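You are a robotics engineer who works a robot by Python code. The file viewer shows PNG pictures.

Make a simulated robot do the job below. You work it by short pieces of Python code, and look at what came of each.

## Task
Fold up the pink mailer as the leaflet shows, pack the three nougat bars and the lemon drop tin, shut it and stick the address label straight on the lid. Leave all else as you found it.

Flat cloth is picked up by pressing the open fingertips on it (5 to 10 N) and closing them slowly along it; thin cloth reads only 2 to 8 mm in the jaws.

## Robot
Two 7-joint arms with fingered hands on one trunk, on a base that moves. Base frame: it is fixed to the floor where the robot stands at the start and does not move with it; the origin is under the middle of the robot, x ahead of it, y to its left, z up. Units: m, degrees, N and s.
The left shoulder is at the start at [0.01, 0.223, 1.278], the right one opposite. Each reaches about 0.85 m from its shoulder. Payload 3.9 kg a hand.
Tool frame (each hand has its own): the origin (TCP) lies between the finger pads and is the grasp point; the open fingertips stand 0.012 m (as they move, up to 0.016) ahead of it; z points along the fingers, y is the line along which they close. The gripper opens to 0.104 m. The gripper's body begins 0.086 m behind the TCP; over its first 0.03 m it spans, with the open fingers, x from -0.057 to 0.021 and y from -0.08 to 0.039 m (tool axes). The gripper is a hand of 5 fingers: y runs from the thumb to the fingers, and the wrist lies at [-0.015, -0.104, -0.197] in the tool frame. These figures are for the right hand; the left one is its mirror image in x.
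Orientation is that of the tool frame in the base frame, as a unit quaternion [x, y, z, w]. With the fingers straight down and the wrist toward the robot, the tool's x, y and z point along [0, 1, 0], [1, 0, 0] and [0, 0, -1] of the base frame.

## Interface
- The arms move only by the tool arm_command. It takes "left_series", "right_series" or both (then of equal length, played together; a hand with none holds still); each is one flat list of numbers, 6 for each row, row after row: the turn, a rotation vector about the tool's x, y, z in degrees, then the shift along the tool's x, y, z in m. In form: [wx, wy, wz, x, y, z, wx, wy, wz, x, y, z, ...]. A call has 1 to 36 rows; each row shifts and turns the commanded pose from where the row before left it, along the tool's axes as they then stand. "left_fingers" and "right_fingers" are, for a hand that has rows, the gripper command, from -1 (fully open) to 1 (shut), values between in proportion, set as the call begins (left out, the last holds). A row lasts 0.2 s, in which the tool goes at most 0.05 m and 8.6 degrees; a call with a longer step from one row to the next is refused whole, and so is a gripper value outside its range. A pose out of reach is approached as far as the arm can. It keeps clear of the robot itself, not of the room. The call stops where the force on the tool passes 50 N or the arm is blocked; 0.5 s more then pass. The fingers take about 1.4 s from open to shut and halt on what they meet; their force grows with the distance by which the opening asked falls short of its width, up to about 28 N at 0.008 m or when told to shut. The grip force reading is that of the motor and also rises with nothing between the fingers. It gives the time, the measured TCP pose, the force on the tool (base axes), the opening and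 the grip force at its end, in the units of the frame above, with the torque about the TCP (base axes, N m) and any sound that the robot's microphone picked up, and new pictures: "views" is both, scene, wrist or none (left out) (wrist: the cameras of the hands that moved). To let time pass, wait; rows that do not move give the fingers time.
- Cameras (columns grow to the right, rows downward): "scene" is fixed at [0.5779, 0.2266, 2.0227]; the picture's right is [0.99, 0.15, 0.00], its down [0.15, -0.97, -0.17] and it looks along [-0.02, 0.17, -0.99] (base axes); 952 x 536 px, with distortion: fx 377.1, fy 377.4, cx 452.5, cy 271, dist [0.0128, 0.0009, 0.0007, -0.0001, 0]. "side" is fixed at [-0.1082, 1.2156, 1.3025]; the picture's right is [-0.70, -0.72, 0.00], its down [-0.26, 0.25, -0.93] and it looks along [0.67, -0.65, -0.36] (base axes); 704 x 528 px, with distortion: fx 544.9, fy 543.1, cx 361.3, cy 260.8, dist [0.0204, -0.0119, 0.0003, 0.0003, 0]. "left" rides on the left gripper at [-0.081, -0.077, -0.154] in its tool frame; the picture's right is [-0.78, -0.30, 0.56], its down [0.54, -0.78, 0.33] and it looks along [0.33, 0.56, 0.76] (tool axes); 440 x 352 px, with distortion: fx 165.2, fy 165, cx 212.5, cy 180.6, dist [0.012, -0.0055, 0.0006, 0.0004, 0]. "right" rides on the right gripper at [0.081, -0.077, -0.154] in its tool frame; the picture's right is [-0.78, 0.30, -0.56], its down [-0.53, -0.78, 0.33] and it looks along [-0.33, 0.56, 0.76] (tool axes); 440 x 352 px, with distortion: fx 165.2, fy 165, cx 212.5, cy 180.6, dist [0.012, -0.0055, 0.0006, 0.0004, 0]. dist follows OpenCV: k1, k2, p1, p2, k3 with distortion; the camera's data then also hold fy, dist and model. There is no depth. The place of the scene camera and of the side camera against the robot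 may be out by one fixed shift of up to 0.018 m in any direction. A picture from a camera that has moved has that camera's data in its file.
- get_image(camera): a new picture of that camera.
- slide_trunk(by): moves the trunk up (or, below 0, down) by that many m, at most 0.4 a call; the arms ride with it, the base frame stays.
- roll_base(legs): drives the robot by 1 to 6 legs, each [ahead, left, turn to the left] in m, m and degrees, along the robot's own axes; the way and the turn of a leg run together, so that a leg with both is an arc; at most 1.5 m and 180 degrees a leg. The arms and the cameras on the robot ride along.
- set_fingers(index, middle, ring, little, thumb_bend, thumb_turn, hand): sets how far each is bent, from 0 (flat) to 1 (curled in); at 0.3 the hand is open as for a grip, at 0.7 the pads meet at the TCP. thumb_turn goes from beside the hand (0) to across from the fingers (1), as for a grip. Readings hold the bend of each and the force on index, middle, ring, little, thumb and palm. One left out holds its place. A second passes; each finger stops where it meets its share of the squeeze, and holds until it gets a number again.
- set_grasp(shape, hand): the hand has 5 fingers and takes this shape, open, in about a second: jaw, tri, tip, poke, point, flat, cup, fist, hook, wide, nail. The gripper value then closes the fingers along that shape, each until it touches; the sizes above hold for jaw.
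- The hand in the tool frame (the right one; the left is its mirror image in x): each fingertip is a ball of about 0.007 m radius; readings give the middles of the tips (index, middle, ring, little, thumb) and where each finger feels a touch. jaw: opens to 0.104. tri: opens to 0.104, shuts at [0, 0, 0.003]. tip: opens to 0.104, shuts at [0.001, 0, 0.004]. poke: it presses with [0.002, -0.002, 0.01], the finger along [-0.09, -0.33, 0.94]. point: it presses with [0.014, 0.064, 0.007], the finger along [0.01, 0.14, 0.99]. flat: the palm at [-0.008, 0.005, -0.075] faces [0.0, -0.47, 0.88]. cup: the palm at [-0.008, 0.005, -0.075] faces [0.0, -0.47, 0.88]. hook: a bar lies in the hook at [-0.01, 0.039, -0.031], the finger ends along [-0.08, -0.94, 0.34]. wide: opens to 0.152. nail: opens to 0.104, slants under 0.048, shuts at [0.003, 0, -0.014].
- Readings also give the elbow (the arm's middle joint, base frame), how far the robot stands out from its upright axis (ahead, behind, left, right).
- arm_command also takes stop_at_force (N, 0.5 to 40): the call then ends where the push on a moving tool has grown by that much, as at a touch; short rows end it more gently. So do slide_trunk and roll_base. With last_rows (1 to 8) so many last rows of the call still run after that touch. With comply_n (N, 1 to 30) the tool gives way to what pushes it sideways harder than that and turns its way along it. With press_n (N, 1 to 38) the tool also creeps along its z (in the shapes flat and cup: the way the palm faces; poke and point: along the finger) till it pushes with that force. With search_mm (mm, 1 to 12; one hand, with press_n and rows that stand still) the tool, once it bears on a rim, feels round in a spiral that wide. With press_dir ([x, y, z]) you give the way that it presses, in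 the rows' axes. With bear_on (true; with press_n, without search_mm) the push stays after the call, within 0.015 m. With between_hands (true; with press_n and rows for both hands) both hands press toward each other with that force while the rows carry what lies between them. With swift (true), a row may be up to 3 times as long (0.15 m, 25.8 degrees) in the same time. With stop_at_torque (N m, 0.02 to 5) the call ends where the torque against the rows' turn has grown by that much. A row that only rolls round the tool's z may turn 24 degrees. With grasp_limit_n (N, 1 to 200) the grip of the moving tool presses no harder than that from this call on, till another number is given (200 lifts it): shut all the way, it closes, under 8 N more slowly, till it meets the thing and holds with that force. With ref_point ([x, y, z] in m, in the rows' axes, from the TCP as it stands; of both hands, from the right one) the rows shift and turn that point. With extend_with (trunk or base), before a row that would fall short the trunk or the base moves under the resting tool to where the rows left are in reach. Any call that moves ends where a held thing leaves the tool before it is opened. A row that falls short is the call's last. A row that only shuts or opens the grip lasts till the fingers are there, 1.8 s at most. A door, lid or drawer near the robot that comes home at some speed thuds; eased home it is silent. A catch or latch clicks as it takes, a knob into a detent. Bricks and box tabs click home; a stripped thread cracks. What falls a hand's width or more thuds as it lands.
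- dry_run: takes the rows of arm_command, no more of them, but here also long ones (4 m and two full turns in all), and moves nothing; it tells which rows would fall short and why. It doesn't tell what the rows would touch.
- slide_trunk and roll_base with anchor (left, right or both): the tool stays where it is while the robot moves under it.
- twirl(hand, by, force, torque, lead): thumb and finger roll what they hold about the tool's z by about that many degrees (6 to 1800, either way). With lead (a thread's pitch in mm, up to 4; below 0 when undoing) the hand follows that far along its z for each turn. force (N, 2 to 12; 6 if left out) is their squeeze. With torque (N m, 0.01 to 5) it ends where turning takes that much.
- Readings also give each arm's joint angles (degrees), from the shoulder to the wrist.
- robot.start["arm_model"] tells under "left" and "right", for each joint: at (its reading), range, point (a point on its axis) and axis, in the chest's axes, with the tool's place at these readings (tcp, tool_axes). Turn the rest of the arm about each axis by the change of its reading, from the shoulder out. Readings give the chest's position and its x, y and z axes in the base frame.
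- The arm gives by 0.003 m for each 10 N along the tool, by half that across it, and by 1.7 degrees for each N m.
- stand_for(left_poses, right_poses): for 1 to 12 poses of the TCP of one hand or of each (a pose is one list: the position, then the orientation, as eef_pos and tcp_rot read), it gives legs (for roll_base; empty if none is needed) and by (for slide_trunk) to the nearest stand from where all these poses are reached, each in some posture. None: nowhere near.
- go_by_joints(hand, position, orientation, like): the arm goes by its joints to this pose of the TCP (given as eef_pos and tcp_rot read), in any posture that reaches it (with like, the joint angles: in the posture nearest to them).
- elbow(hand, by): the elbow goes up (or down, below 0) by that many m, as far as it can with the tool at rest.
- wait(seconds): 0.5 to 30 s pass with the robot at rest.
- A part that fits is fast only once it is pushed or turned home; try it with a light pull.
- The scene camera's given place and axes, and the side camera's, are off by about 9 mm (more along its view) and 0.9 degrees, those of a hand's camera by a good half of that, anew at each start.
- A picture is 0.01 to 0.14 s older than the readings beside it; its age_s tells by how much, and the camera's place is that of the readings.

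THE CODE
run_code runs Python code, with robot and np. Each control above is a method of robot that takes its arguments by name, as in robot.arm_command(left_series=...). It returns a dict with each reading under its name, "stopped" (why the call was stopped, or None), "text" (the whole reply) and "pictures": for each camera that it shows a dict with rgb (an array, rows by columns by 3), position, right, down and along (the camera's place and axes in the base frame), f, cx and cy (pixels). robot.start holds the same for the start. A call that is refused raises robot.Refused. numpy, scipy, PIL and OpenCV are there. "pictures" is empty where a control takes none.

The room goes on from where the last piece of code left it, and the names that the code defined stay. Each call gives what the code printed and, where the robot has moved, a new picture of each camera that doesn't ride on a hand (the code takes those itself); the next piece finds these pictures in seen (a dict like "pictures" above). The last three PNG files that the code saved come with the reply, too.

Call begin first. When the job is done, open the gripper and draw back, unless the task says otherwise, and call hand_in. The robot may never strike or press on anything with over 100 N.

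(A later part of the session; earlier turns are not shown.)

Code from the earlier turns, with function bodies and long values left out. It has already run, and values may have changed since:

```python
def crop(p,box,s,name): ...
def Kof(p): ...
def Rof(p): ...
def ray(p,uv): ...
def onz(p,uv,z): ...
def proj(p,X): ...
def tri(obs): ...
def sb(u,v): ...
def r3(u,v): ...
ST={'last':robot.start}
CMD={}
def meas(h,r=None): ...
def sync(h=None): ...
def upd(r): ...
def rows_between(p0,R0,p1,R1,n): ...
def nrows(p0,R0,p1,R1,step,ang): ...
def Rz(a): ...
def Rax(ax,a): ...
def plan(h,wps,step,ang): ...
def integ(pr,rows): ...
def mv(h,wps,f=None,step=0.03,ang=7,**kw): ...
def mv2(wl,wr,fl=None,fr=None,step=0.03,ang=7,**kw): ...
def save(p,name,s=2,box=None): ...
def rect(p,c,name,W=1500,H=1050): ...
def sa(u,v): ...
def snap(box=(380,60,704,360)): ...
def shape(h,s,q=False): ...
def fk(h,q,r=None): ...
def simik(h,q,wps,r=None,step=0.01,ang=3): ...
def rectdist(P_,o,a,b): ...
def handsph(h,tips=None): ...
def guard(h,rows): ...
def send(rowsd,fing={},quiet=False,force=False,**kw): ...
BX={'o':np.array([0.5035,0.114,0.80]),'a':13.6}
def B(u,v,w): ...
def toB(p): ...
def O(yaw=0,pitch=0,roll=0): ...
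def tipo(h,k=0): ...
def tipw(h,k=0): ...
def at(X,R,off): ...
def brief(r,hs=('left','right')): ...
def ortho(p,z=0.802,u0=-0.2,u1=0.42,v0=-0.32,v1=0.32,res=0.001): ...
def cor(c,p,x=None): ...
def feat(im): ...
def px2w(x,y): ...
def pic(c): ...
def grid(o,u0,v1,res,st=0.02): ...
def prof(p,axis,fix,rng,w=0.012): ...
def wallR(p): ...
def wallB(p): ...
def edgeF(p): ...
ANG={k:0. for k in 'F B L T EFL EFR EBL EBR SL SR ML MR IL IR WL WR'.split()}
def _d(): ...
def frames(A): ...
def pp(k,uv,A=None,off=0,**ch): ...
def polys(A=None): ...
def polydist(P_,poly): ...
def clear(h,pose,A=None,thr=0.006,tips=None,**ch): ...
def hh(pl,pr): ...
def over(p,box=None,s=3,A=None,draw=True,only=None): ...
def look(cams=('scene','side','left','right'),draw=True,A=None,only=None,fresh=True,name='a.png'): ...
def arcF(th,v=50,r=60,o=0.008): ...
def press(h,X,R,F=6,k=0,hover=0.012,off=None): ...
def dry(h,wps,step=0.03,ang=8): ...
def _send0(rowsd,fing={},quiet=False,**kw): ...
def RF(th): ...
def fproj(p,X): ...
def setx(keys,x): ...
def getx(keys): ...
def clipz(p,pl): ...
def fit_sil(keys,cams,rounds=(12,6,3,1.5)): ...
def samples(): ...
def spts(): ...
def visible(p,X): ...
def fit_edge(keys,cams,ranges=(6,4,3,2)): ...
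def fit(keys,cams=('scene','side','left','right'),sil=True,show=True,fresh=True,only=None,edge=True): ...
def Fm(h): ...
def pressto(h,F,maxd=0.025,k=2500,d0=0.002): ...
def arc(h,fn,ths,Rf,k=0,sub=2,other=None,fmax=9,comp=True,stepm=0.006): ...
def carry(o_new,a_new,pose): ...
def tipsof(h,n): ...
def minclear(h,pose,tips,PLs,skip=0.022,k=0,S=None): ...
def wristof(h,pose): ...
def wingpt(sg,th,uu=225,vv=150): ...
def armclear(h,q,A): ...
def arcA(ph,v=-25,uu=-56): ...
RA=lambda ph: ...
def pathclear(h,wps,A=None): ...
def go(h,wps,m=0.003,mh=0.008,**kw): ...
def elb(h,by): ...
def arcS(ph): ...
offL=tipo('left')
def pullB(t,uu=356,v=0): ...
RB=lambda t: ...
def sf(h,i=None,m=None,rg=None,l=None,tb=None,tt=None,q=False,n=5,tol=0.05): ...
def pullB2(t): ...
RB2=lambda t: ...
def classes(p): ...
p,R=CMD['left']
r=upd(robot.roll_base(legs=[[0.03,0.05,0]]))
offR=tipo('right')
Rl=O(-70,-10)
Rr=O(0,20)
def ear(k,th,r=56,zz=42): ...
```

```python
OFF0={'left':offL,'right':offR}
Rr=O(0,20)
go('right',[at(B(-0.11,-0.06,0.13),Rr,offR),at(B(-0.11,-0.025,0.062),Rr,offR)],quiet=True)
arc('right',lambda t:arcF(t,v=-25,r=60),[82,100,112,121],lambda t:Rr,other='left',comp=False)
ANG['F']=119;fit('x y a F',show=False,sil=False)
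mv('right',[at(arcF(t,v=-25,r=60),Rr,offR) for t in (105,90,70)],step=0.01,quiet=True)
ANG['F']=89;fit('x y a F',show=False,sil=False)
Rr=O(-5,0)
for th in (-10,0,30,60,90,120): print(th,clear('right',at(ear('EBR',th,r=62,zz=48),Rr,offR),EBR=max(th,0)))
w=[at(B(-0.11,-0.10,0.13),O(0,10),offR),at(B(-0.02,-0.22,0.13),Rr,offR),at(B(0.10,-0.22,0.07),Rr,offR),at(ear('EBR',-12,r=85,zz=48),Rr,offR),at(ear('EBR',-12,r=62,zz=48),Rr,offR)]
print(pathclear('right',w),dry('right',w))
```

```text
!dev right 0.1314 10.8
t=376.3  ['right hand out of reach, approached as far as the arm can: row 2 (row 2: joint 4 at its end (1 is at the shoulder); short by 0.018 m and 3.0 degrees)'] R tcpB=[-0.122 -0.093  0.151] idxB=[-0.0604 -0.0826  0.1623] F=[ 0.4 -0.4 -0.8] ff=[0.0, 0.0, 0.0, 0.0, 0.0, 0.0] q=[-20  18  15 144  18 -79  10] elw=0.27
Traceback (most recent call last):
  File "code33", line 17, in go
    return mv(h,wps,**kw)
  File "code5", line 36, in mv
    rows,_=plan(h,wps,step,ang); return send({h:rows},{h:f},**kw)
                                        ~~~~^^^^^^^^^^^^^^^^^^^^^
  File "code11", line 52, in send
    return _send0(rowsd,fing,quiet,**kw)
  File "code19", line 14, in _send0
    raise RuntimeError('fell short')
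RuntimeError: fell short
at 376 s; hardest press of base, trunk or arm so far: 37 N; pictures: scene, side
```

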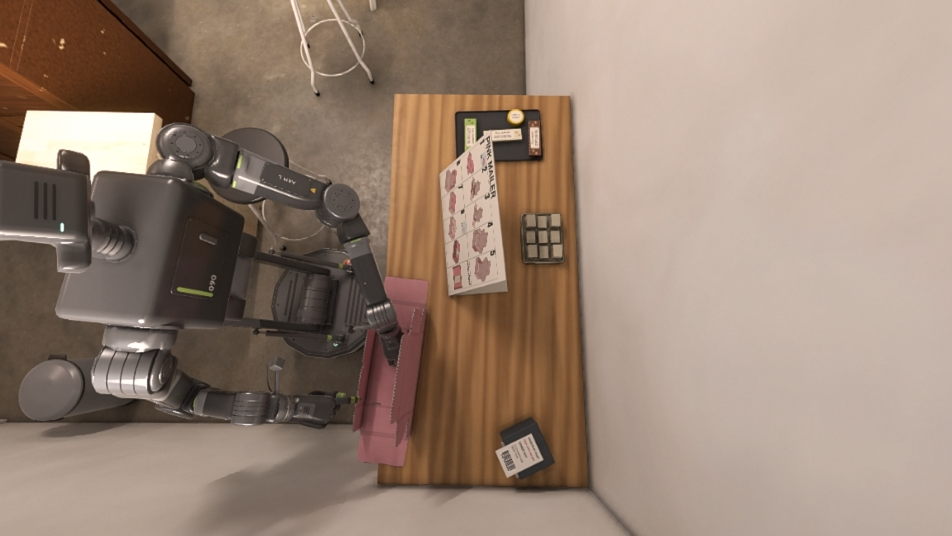

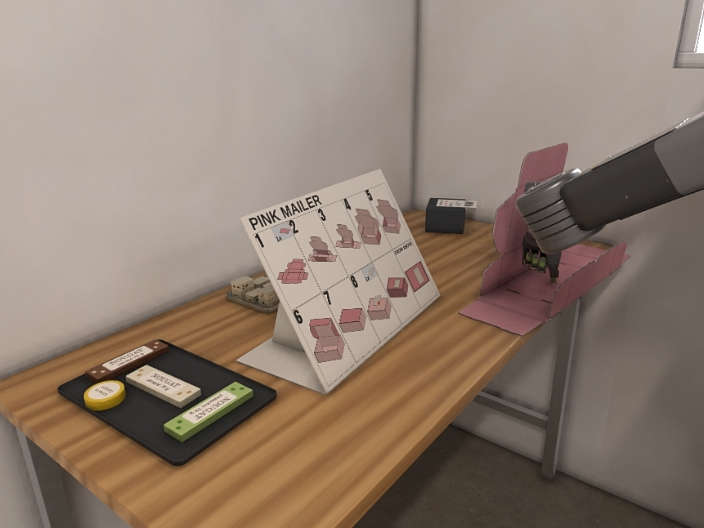

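```python
def go(h,wps,m=0.003,mh=0.008,**kw):
    b,hm=pathclear(h,wps)
    if b[0]<m or hm<mh: raise RuntimeError(f'path {h}: {b} hand-hand {hm}')
    d=dry(h,[w_ for w_ in wps if w_[0] is not None])
    if not d.startswith('every'): raise RuntimeError(d)
    return mv(h,wps,**kw)
Rr=O(20,15)
go('right',[at(B(-0.06,-0.08,0.115),O(10,10),offR),at(B(-0.107,-0.04,0.095),Rr,offR),at(B(-0.107,-0.025,0.062),Rr,offR)],quiet=True)
arc('right',lambda t:arcF(t,v=-25,r=60),[82,100,112,121],lambda t:Rr,other='left',comp=False)
ANG['F']=119;fit('x y a F',show=False,sil=False)
mv('right',[at(arcF(t,v=-25,r=60),Rr,offR) for t in (105,90,72)],step=0.01,quiet=True)
ANG['F']=89;fit('x y a F',show=False,sil=False)
Rr=O(-5,0)
for th in (-10,0,30,60,90,120): print(th,clear('right',at(ear('EBR',th,r=62,zz=48),Rr,offR),EBR=max(th,0)))
w=[at(B(-0.10,-0.06,0.10),O(15,10),offR),at(B(-0.02,-0.20,0.12),Rr,offR),at(B(0.10,-0.22,0.07),Rr,offR),at(ear('EBR',-12,r=85,zz=48),Rr,offR),at(ear('EBR',-12,r=62,zz=48),Rr,offR)]
print(pathclear('right',w),dry('right',w))
```

```text
82 tip [-93. -26.  57.] err [ 0. -1. -2.] F [0.2 0.3 0.2] [0.0, 0.1, 0.1, 0.1, 0.1] ('o', array([ 0.9, -0.5,  9.9])) []
100 tip [-74. -26.  58.] err [ 0. -1. -3.] F [-1.7  0.2 -0.3] [1.8, 0.0, 0.1, 0.0, 0.1] ('o', array([ 1.4, -1.3,  9.3])) []
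112 tip [-59. -23.  58.] err [ 3.  2. -2.] F [-3.  -0.   0.3] [2.8, 0.0, 0.0, 0.1, 0.0] ('o', array([ 1.5, -1.5,  9.5])) []
121 tip [-51. -23.  57.] err [2. 2. 1.] F [-5.4  0.1  3. ] [6.4, 0.0, 0.1, 0.0, 0.0] ('o', array([ 4.1, -2.2,  9. ])) []
fit (1661, 0.53) [0.4129 0.1008 0.8   ] 2.29 {'F': 124.2, 'B': 93.1, 'L': 2.6, 'T': 0.3}
fit (1772, 0.5) [0.4131 0.0999 0.8   ] 2.38 {'F': 94.2, 'B': 93.1, 'L': 2.6, 'T': 0.3}
-10 {'EBR:thumb': 3}
0 {'EBR:idx': -1}
30 {'EBR:idx': 0}
60 {'EBR:idx': 1}
90 {'EBR:idx': 1}
120 {'EBR:idx': 0}
((0.0007, 'EBR', 'thumb', '49/50'), 0.096) every row is in reach {'armwall': 0.065, 'armleaf': 0.496, 'armtable': 0.208, 'handwall': 0.045, 'handleaf': 0.377} q=[  7.  30.   4.  96.  26. -67.   5.]
at 387 s; hardest press of base, trunk or arm so far: 37 N; pictures: scene, side
```

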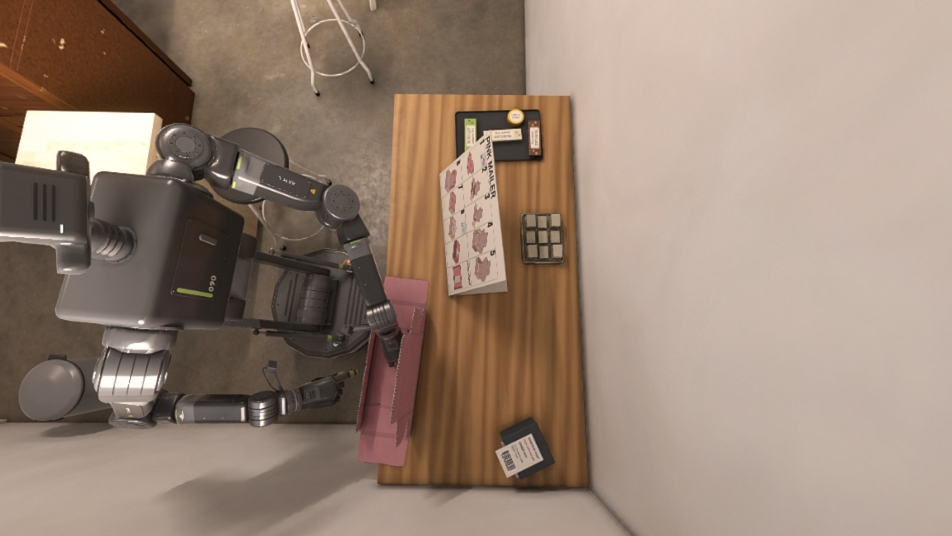

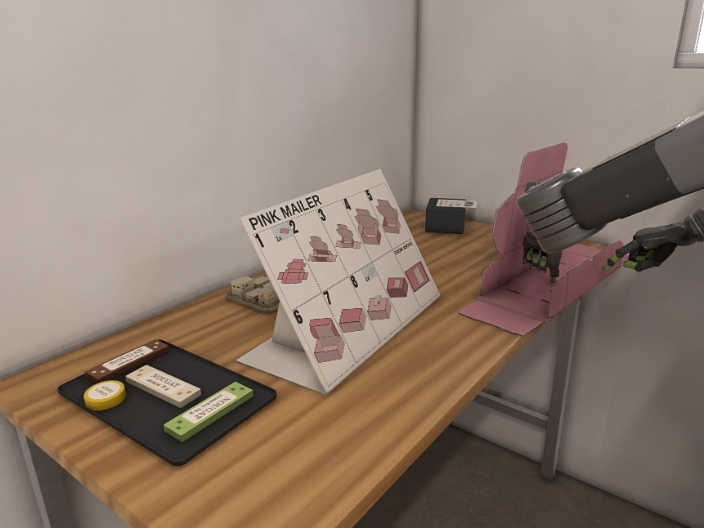

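```python
Rr=O(-5,-4)
w=[at(B(-0.10,-0.06,0.105),O(15,10),offR),at(B(-0.02,-0.20,0.12),Rr,offR),at(B(0.095,-0.215,0.075),Rr,offR),at(ear('EBR',-10,r=88,zz=50),Rr,offR),at(ear('EBR',-10,r=62,zz=50),Rr,offR)]
go('right',w,m=-0.001,step=0.02)
arc('right',lambda t:ear('EBR',t,r=60,zz=48),[-5,20,45,70,95,112,122],lambda t:Rr,other='left',comp=False,sub=3)
ANG['EBR']=118;fit('x y a F B EBR',sil=False)
```

```text
t=392.3   R tcpB=[ 0.034 -0.186  0.053] idxB=[ 0.0977 -0.1778  0.0496] F=[-0.1 -1.8  1.6] ff=[0.1, 0.0, 0.0, 0.0, 2.6, 0.1] q=[ 11  32   2  93  29 -72   6] elw=0.19
-5 tip [  94. -178.   50.] err [ 6. -2.  1.] F [-0.2 -2.8  4.6] [0.1, 0.0, 0.0, 0.0, 6.9] ('o', array([ 0. ,  0.2, 10.8])) []
20 tip [  68. -176.   44.] err [ 7.  1. -4.] F [2.2 0.1 0.2] [2.2, 0.0, 0.1, 0.0, 0.0] ('o', array([-0.1,  1. , 11.5])) []
45 tip [  46. -168.   47.] err [ 8. -3.  1.] F [ 5.2 -5.6  1.7] [7.2, 0.1, 0.0, 0.0, 0.0] ('o', array([-5.2,  3.1, 14.7])) []
70 tip [  28. -152.   47.] err [ 8. -6.  1.] F [  5.9 -10.1   1.9] [9.6, 0.0, 0.1, 0.0, 0.0] ('o', array([-6.1,  5.4, 16. ])) []
halt
fit (1126, 0.77) [0.4068 0.1065 0.8   ] -2.23 {'F': 94.6, 'B': 91.4, 'L': 2.6, 'T': 0.3, 'EBR': -78.2}
at 401 s; hardest press of base, trunk or arm so far: 37 N; pictures: scene, side, a.png
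```

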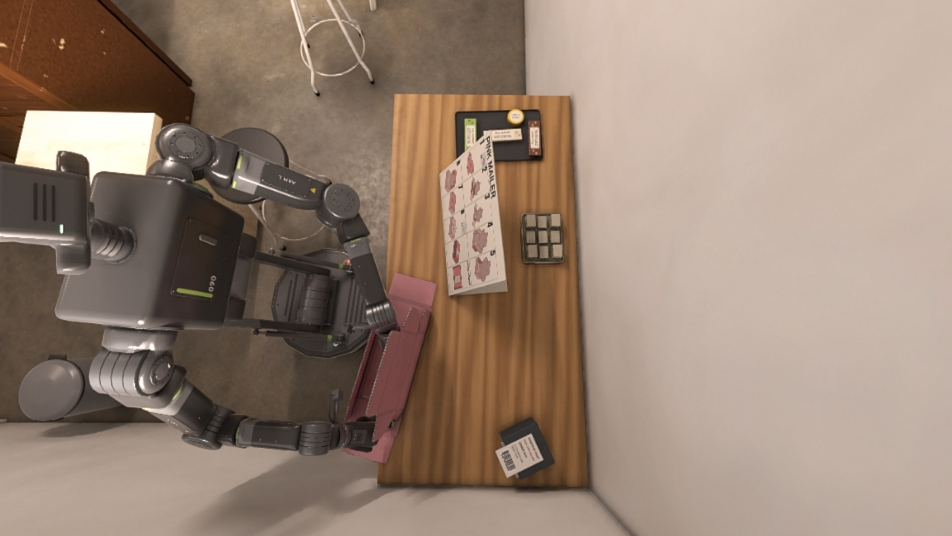

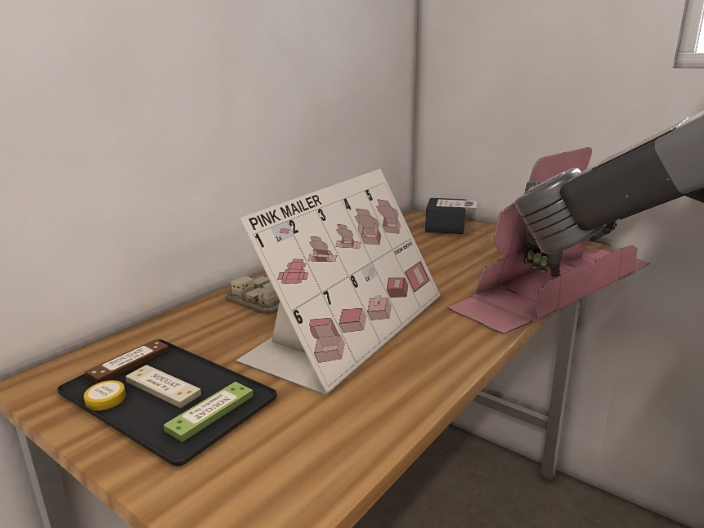

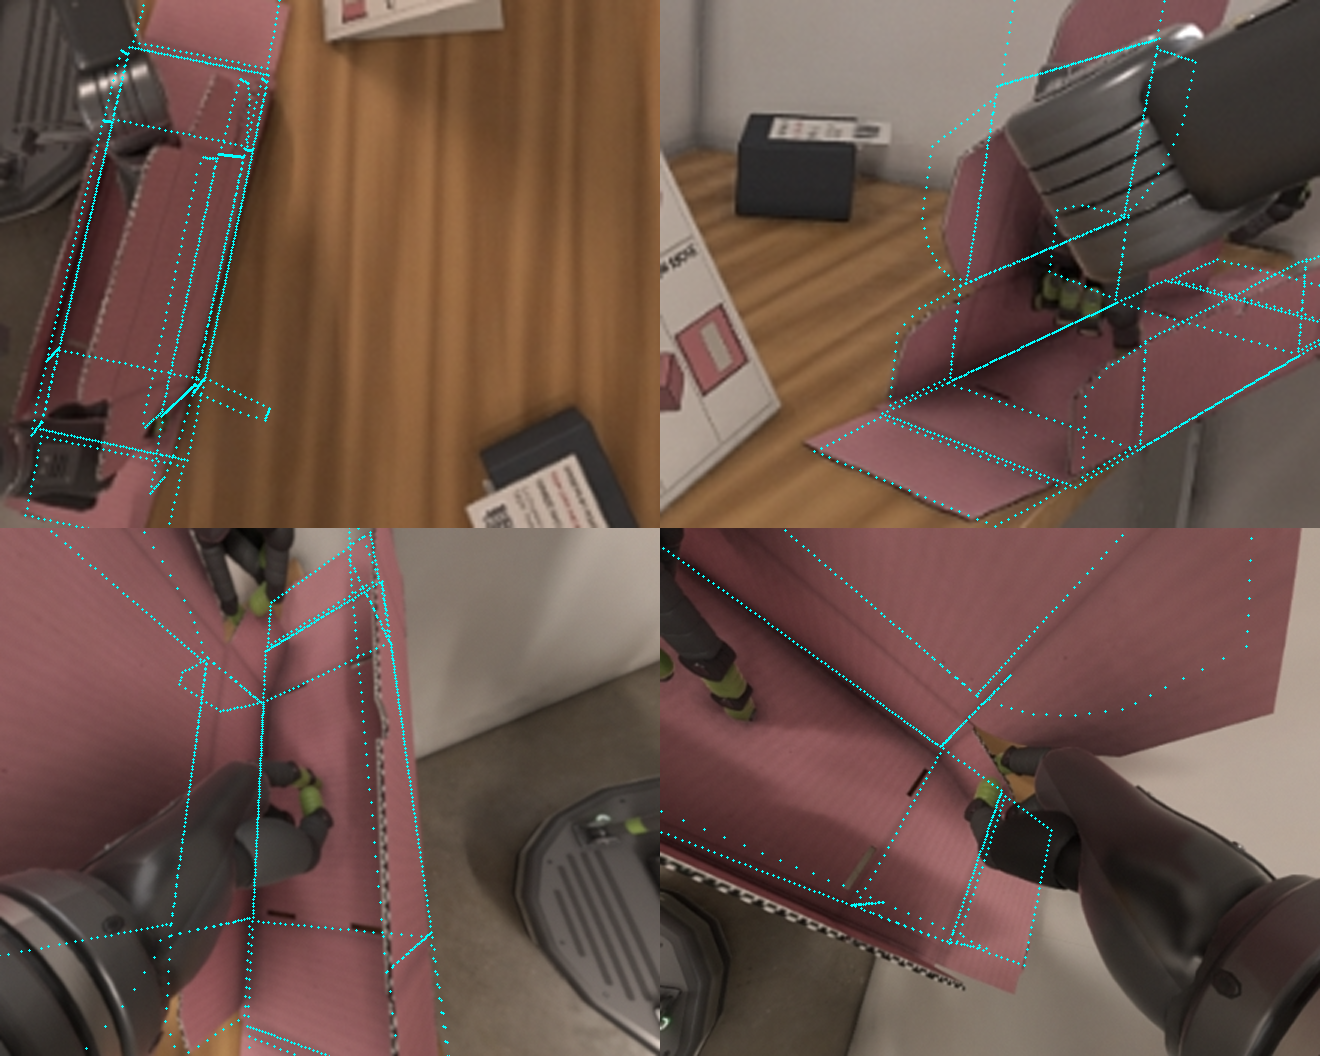

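```python
sync('right');p,R=CMD['right']
mv('right',[(p+[0.015,-0.025,0],R),(p+[0.025,-0.06,0.0],R),(p+[0.0,-0.08,0.05],R),(p+[-0.05,-0.07,0.10],R)],step=0.01)
ANG.update(EBR=5,B=93,F=93,L=2.5);BX['a']=-3
fit('x y a F B L EBR',show=False);fit('x y a F B L EBR T',sil=False,fresh=False)
brief(ST['last'])
```

```text
t=405.7   R tcpB=[-0.063 -0.237  0.148] idxB=[-0.0002 -0.2228  0.1439] F=[0.1 0.5 0.1] ff=[0.0, 0.0, 0.0, 0.1, 0.0, 0.1] q=[-11  41  25 120  44 -84   8] elw=0.15
fit (1870, 0.51) [0.4022 0.1077 0.8   ] -6.13 {'F': 93.8, 'B': 92.1, 'L': 0.3, 'T': 0.3, 'EBR': 5.9}
fit (1850, 0.52) [0.4022 0.1078 0.8   ] -6.13 {'F': 93.8, 'B': 92.1, 'L': 0.1, 'T': 0.9, 'EBR': 5.9}
t=405.7   L tcpB=[-0.01   0.062  0.019] idxB=[0.0079 0.0004 0.0094] F=[-2.4  1.8 12.3] ff=[12.4, 0.0, 0.1, 0.1, 0.0, 0.0] q=[ 56  -1 -84  63  60 -52  -8]
  R tcpB=[-0.042 -0.241  0.148] idxB=[ 0.0197 -0.2231  0.1439] F=[0.1 0.5 0.1] ff=[0.0, 0.0, 0.0, 0.1, 0.0, 0.1] q=[-11  41  25 120  44 -84   8] elw=0.15
at 406 s; hardest press of base, trunk or arm so far: 37 N; pictures: scene, side, a.png
```

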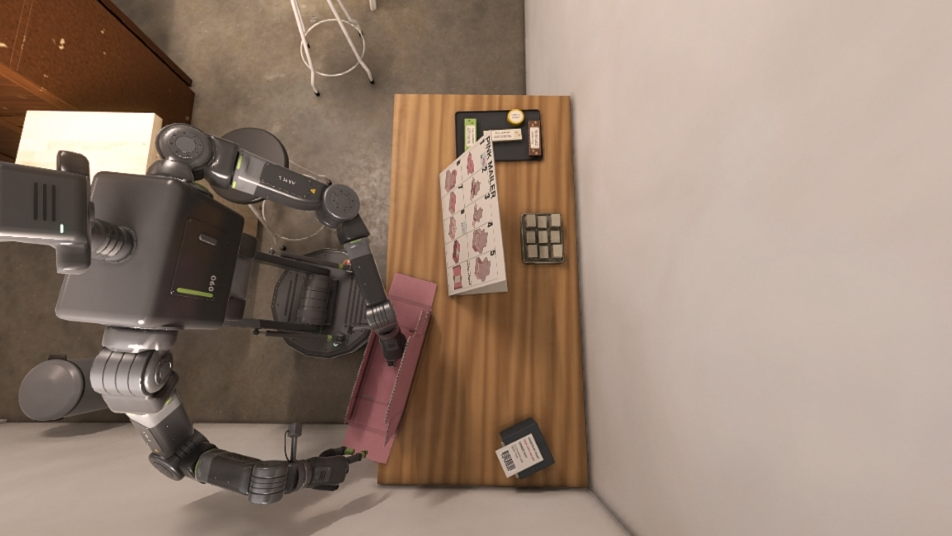

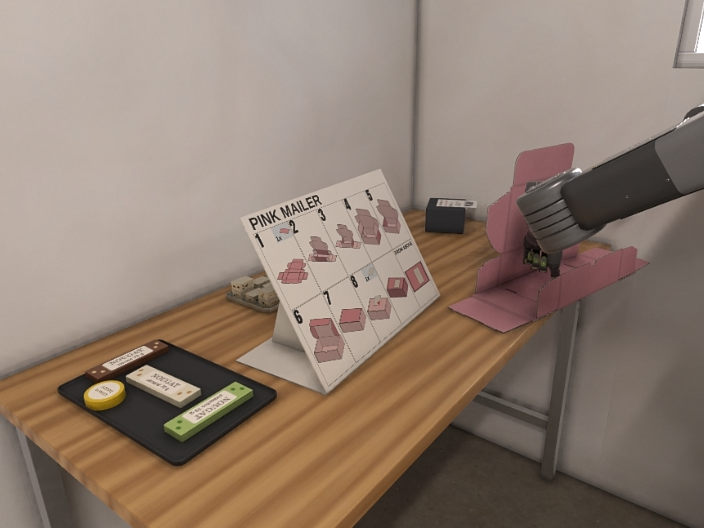

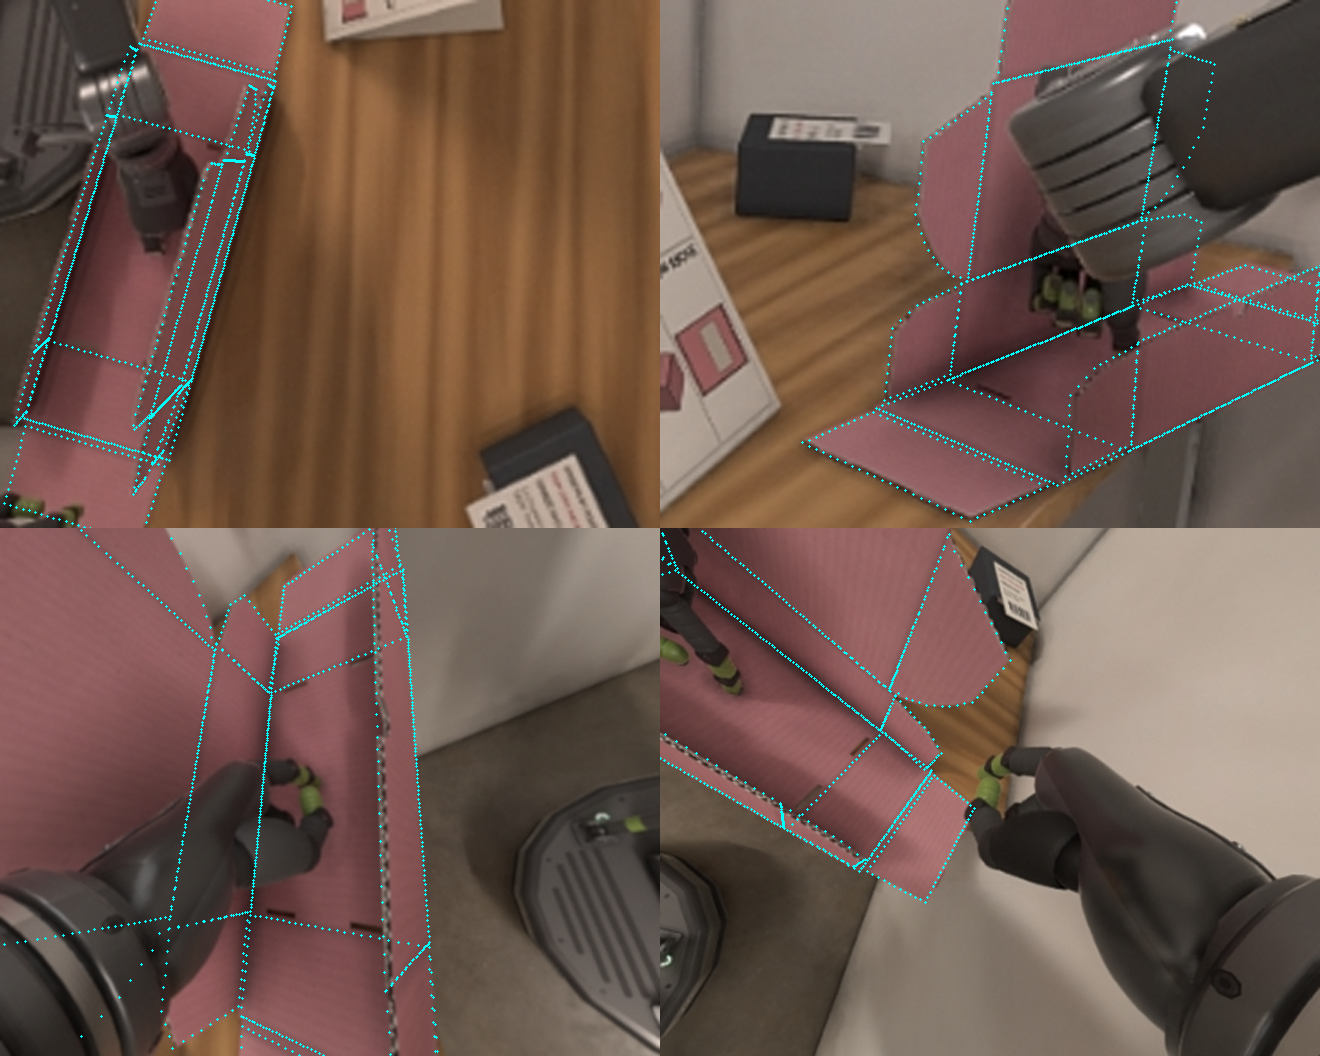

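```python
pressto('left',4,k=1600)
Rr=O(20,12)
piv=tipw('left').copy();piv[2]=0.8
X0=B(-0.087,-0.105,0.018)
go('right',[at(B(-0.09,-0.19,0.11),O(10,5),offR),at(B(-0.11,-0.14,0.08),Rr,offR),at(B(-0.105,-0.105,0.018),Rr,offR)],step=0.02)
w=[at(piv+Rz(a)@(X0-piv),Rz(a*0.5)@Rr,offR) for a in (0,5,10,15.5)]
mv('right',w+[(None,None,3)],step=0.004)
p,R=CMD['right'];mv('right',[(p+[-0.02,0,0.0],R)],quiet=True)
BX['o']=piv+Rz(14.5)@(BX['o']-piv);BX['a']+=14.5
fit('x y a',show=False);fit('x y a F B L EBR',sil=False,fresh=False,show=False)
```

```text
t=407.5   L tcpB=[-0.009  0.062  0.02 ] idxB=[0.0073 0.0004 0.0105] F=[-0.7 -1.2  4.2] ff=[4.3, 0.0, 0.0, 0.1, 0.0, 0.1] q=[ 56  -1 -84  64  60 -54  -7]
t=410.6   R tcpB=[-0.157 -0.138  0.003] idxB=[-0.1047 -0.1039  0.0153] F=[0.1 0.9 0.3] ff=[0.0, 0.1, 0.1, 0.1, 0.0, 0.0] q=[-41  14  19 123  44 -40 -29] elw=0.30
t=415.4   R tcpB=[-0.103 -0.166  0.005] idxB=[-0.0551 -0.1257  0.0176] F=[-1.7  0.  -0. ] ff=[1.3, 0.0, 0.0, 0.1, 0.1, 0.0] q=[-32  27  18 113  58 -42 -35] elw=0.23
fit (1605, 0.52) [0.4143 0.1065 0.8   ] 2.99 {'F': 93.8, 'B': 92.1, 'L': 0.1, 'T': 0.9, 'EBR': 5.9}
fit (1647, 0.52) [0.4143 0.1038 0.8   ] 2.93 {'F': 94.2, 'B': 84.7, 'L': 9.8, 'T': 0.9, 'EBR': 8.8}
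at 416 s; hardest press of base, trunk or arm so far: 37 N; pictures: scene, side
```

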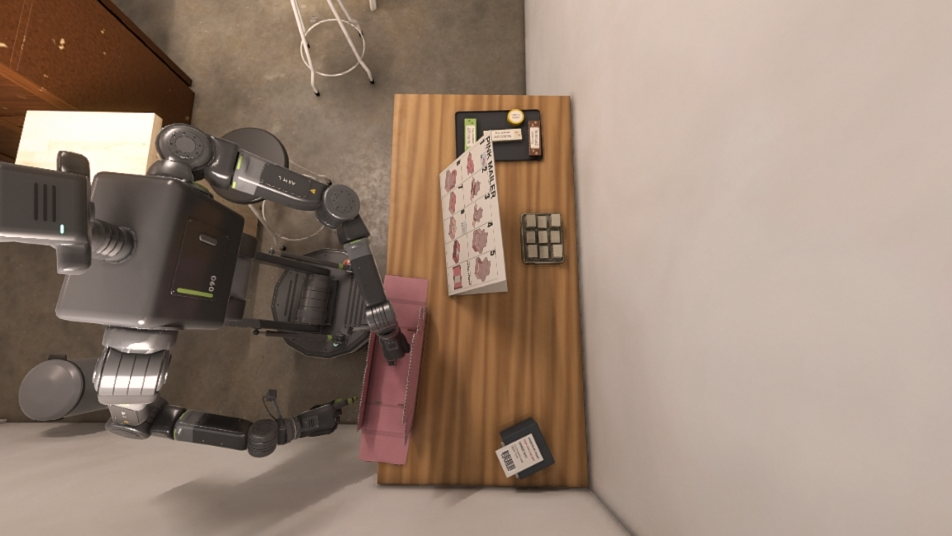

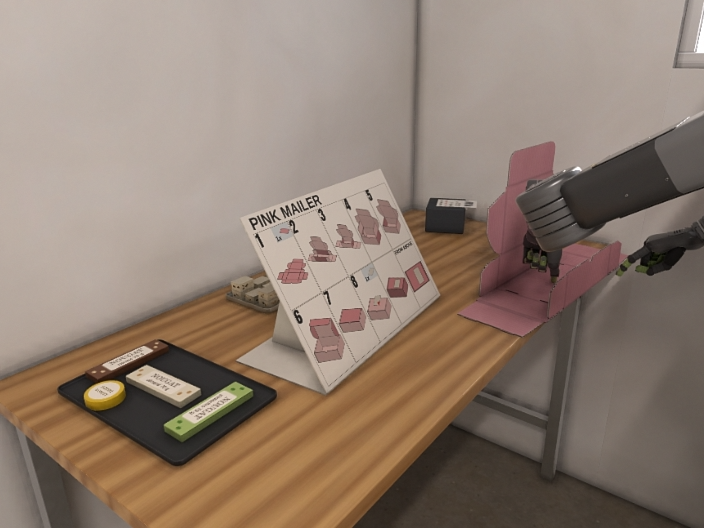

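```python
ANG.update(B=92,L=1,EBR=6)
piv=tipw('left').copy();piv[2]=0.8
X0=B(-0.087,-0.105,0.018);Rr=O(20,12)
mv('right',[at(piv+Rz(a)@(X0-piv),Rr,offR) for a in (-2,3,9)]+[(None,None,3)],step=0.004,quiet=True)
p,R=CMD['right'];mv('right',[(p+[-0.02,0,0.0],R),(p+[-0.02,-0.02,0.08],R)],quiet=True)
BX['o']=piv+Rz(5)@(BX['o']-piv);BX['a']+=5
fit('x y a',show=False);fit('x y a F B EBR',sil=False,fresh=False,show=False)
for yaw in (-55,-65,-75):
  for pit,rl in ((-10,0),(0,0),(-10,10)):
    ps=at(B(0.03,-0.04,0.009),O(yaw,pit,rl),offL);print(yaw,pit,rl,clear('left',ps,B=88,thr=0.012),wristof('left',ps))
```

```text
fit (1720, 0.51) [0.4222 0.1052 0.8   ] 7.52 {'F': 94.2, 'B': 92.0, 'L': 1.0, 'T': 0.9, 'EBR': 6.0}
fit (1928, 0.53) [0.4223 0.1047 0.8   ] 7.52 {'F': 94.0, 'B': 88.4, 'L': 1.0, 'T': 0.9, 'EBR': 6.0}
-55 -10 0 {'base:idx': 0, 'B:palm': 11, 'L:palm': 9, 'L:lit': 10, 'table:idx': 2} [0.3904 0.1828 1.032 ]
-55 0 0 {'base:idx': 0, 'table:idx': 2} [0.3655 0.2099 1.0062]
-55 -10 10 {'base:idx': 0, 'table:idx': 2} [0.365  0.1592 1.0338]
-65 -10 0 {'base:idx': 0, 'B:palm': 3, 'B:lit': 4, 'L:palm': -2, 'L:lit': -1, 'table:idx': 2} [0.4112 0.1927 1.032 ]
-65 0 0 {'base:idx': 0, 'B:palm': 4, 'B:lit': 5, 'L:palm': 4, 'L:lit': 5, 'table:idx': 2} [0.3914 0.2237 1.0062]
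-65 -10 10 {'base:idx': 0, 'L:palm': 10, 'L:lit': 11, 'table:idx': 2} [0.3821 0.1738 1.0338]
-75 -10 0 {'base:idx': 0, 'B:palm': -1, 'B:lit': -6, 'B:ring': 6, 'L:palm': -11, 'L:lit': -10, 'L:ring': 5, 'table:idx': 2} [0.4334 0.1988 1.032 ]
-75 0 0 {'base:idx': 0, 'B:palm': -6, 'B:lit': -5, 'B:ring': 9, 'L:palm': -8, 'L:lit': -7, 'L:ring': 9, 'table:idx': 2} [0.4193 0.2328 1.0062]
-75 -10 10 {'base:idx': 0, 'B:lit': 8, 'L:palm': 2, 'L:lit': 3, 'table:idx': 2} [0.4015 0.1853 1.0338]
at 421 s; hardest press of base, trunk or arm so far: 37 N; pictures: scene, side
```

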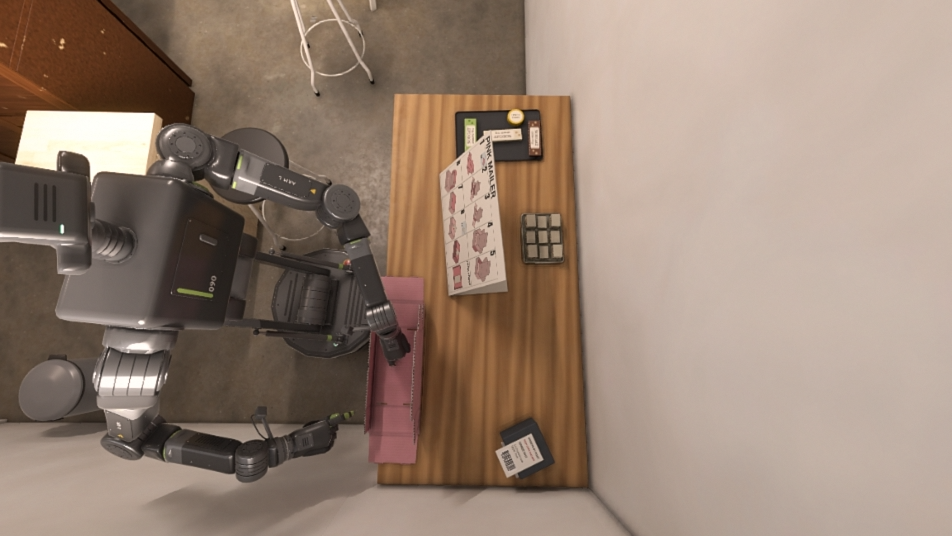

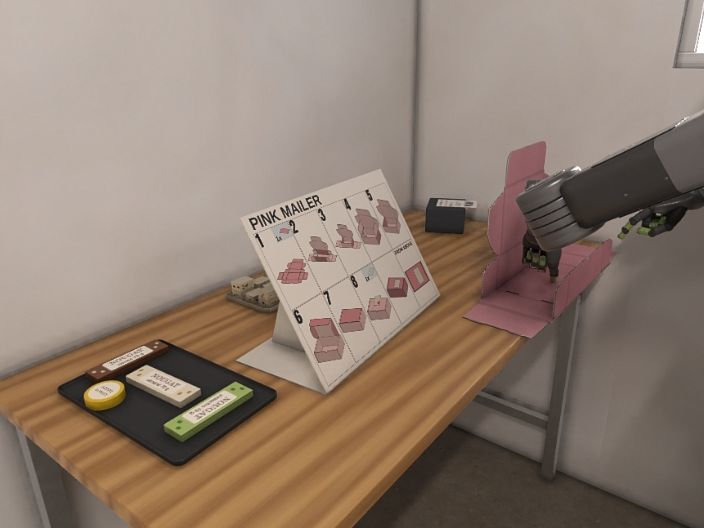

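```python
p,R=CMD['left'];mv('left',[(p+[0,0,0.012],R)],quiet=True)
Rl=O(-65,-2)
go('left',[at(B(0.02,-0.04,0.02),Rl,offL),at(B(0.038,-0.04,0.018),Rl,offL),at(B(0.038,-0.04,0.013),Rl,offL),(None,None,3)],m=-0.01,step=0.006,quiet=True)
pressto('left',15,k=1600)
Rr=O(-5,-8)
go('right',[at(B(-0.06,-0.20,0.13),O(0,0),offR),at(B(0.0,-0.22,0.12),Rr,offR)],quiet=True)
ANG['B']=85
fit('x y a B EBR',sil=False)
```

```text
t=431.2   L tcpB=[0.023 0.019 0.007] idxB=[ 0.0366 -0.0443  0.0078] F=[-2.   5.4 14.6] ff=[14.6, 0.0, 0.0, 0.1, 0.0, 0.0] q=[ 56  -8 -85  49  58 -38  -1]
fit (1891, 0.52) [0.4234 0.1025 0.8   ] 7.49 {'F': 94.0, 'B': 83.8, 'L': 1.0, 'T': 0.9, 'EBR': 5.9}
at 434 s; hardest press of base, trunk or arm so far: 37 N; pictures: scene, side, a.png
```

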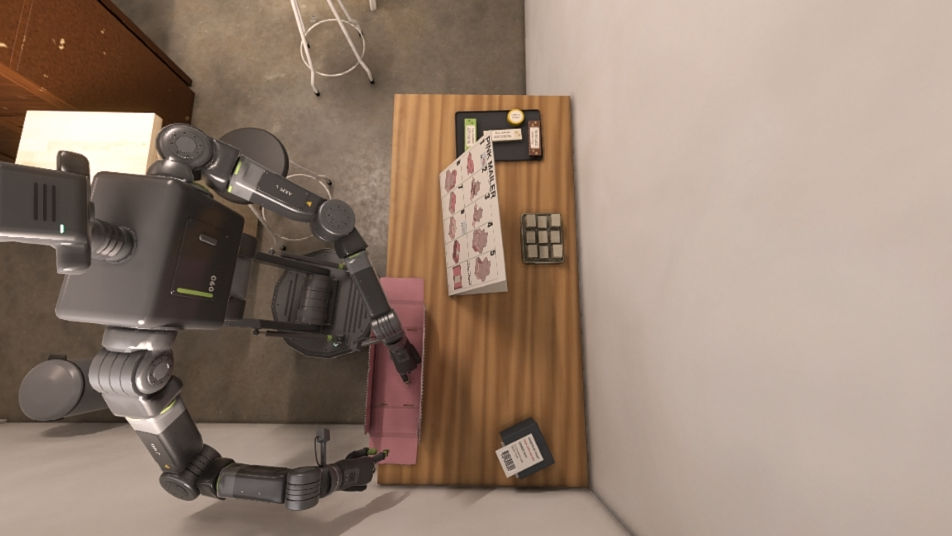

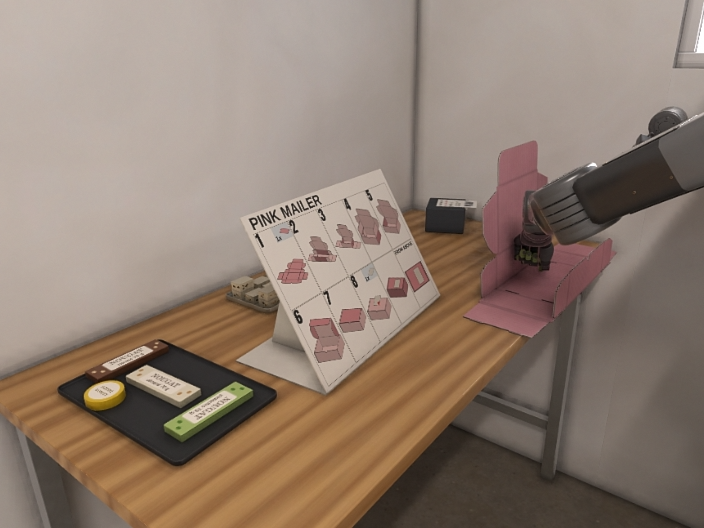

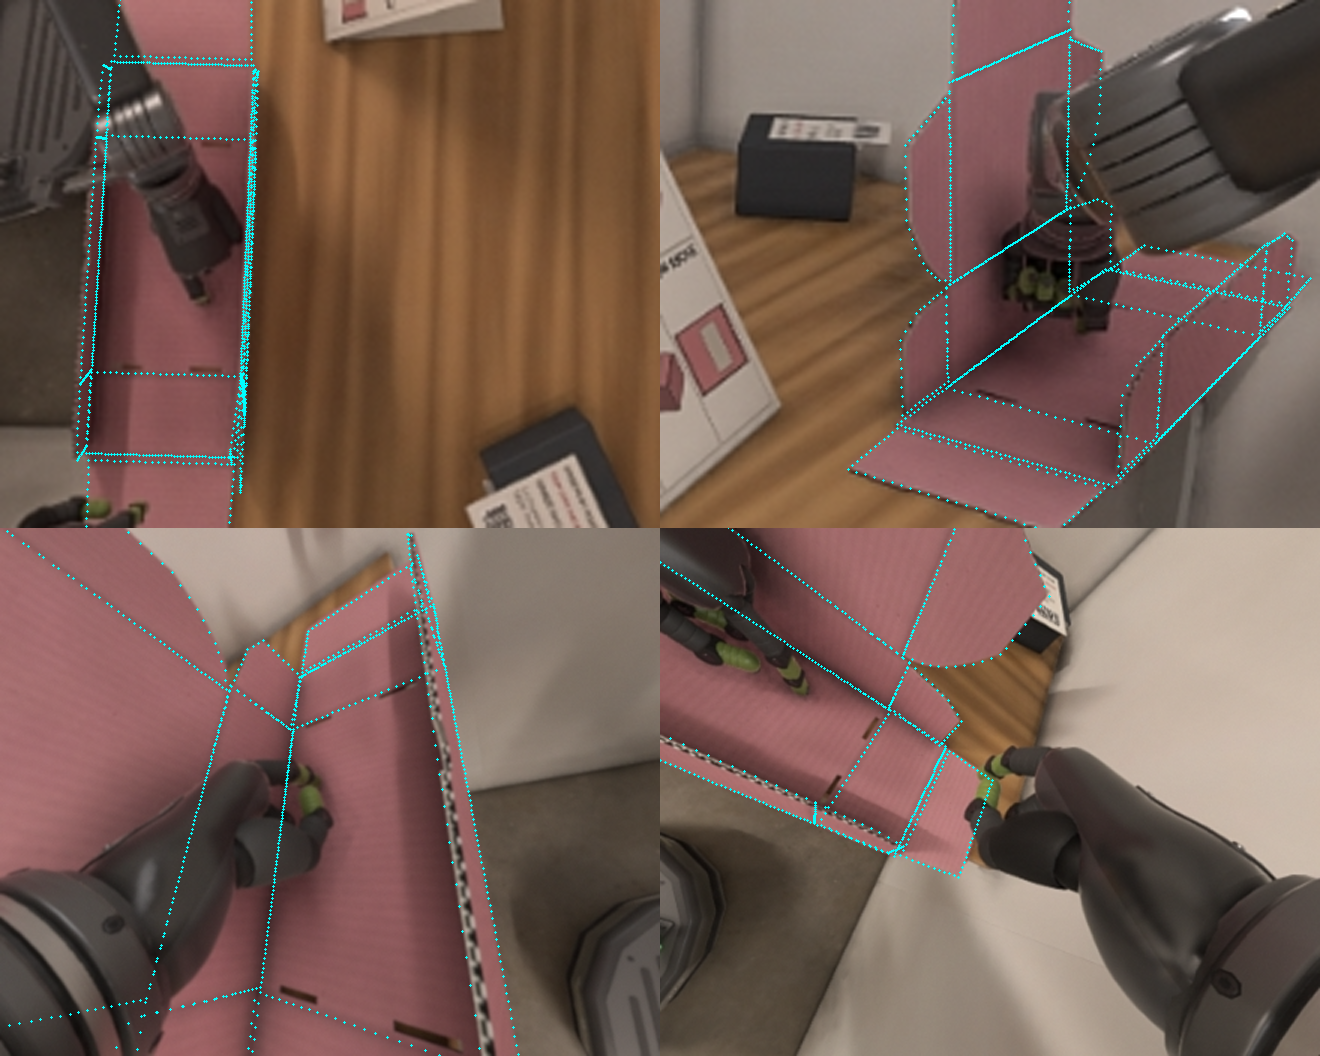

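```python
sf('right',tb=0.3,tt=0.15);offR=tipo('right');OFF0['right']=offR
Rr=O(-5,-12)
for th in (0,30,60,90,120):
    ps=at(ear('EBR',th,r=58,zz=42),Rr,offR);print(th,clear('right',ps,EBR=th),hh(ps,meas('left')))
w=[at(B(0.10,-0.22,0.075),Rr,offR),at(ear('EBR',-8,r=90,zz=44),Rr,offR),at(ear('EBR',-8,r=60,zz=44),Rr,offR)]
go('right',w,m=0.0,step=0.015)
arc('right',lambda t:ear('EBR',t,r=58,zz=42),[0,15,30,45,60],lambda t:Rr,other='left',comp=False,sub=2,fmax=5)
ANG['EBR']=55;fit('x y a B EBR',sil=False)
```

```text
[0.29, 1.0, 1.0, 1.0, 0.3, 0.67] [[0.0127, 0.0628, 0.0002], [-0.0096, -0.007, -0.0565], [-0.0245, -0.0099, -0.0629], [-0.0367, -0.0099, -0.0672], [0.056, -0.0593, -0.0119]] [0.0, 0.0, 0.1, 0.1, 0.0, 0.1]
0 {'EBR:idx': -2} 0.108
30 {'EBR:idx': -1} 0.112
60 {'F:thumb': 0, 'EBR:idx': 0} 0.091
90 {'EBR:idx': 0} 0.064
120 {'EBR:idx': 0} 0.035
t=444.4   R tcpB=[ 0.033 -0.183  0.054] idxB=[ 0.0956 -0.176   0.0407] F=[0.4 0.3 0.1] ff=[0.0, 0.0, 0.0, 0.0, 0.1, 0.0] q=[ 24  37 -12  82  37 -75   5] elw=0.16
0 tip [  92. -176.   42.] err [ 2. -1.  0.] F [0.1 0.1 0.2] [0.1, 0.0, 0.0, 0.0, 0.0] ('o', array([-0.6,  0. , 13.6])) []
15 tip [  76. -173.   46.] err [2. 3. 3.] F [ 0.6 -0.1  0.2] [0.6, 0.0, 0.0, 0.0, 0.0] ('o', array([-0.7,  0.1, 13.8])) []
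30 tip [  62. -171.   48.] err [2. 1. 3.] F [ 1.2 -0.3  0. ] [1.1, 0.1, 0.1, 0.0, 0.1] ('o', array([-0.6, -0.3, 14.2])) []
45 tip [  49. -164.   49.] err [3. 0. 2.] F [ 1.  -0.2  0.1] [0.8, 0.0, 0.1, 0.0, 0.0] ('o', array([-0.7, -0.2, 13.9])) []
60 tip [  37. -152.   50.] err [2. 1. 2.] F [ 0.9 -0.5  0.2] [1.0, 0.0, 0.0, 0.1, 0.0] ('o', array([-0.5,  0. , 13.4])) []
fit (1845, 0.53) [0.4223 0.1011 0.8   ] 7.53 {'F': 94.0, 'B': 83.7, 'L': 1.0, 'T': 0.9, 'EBR': 63.5}
at 455 s; hardest press of base, trunk or arm so far: 37 N; pictures: scene, side, a.png
```

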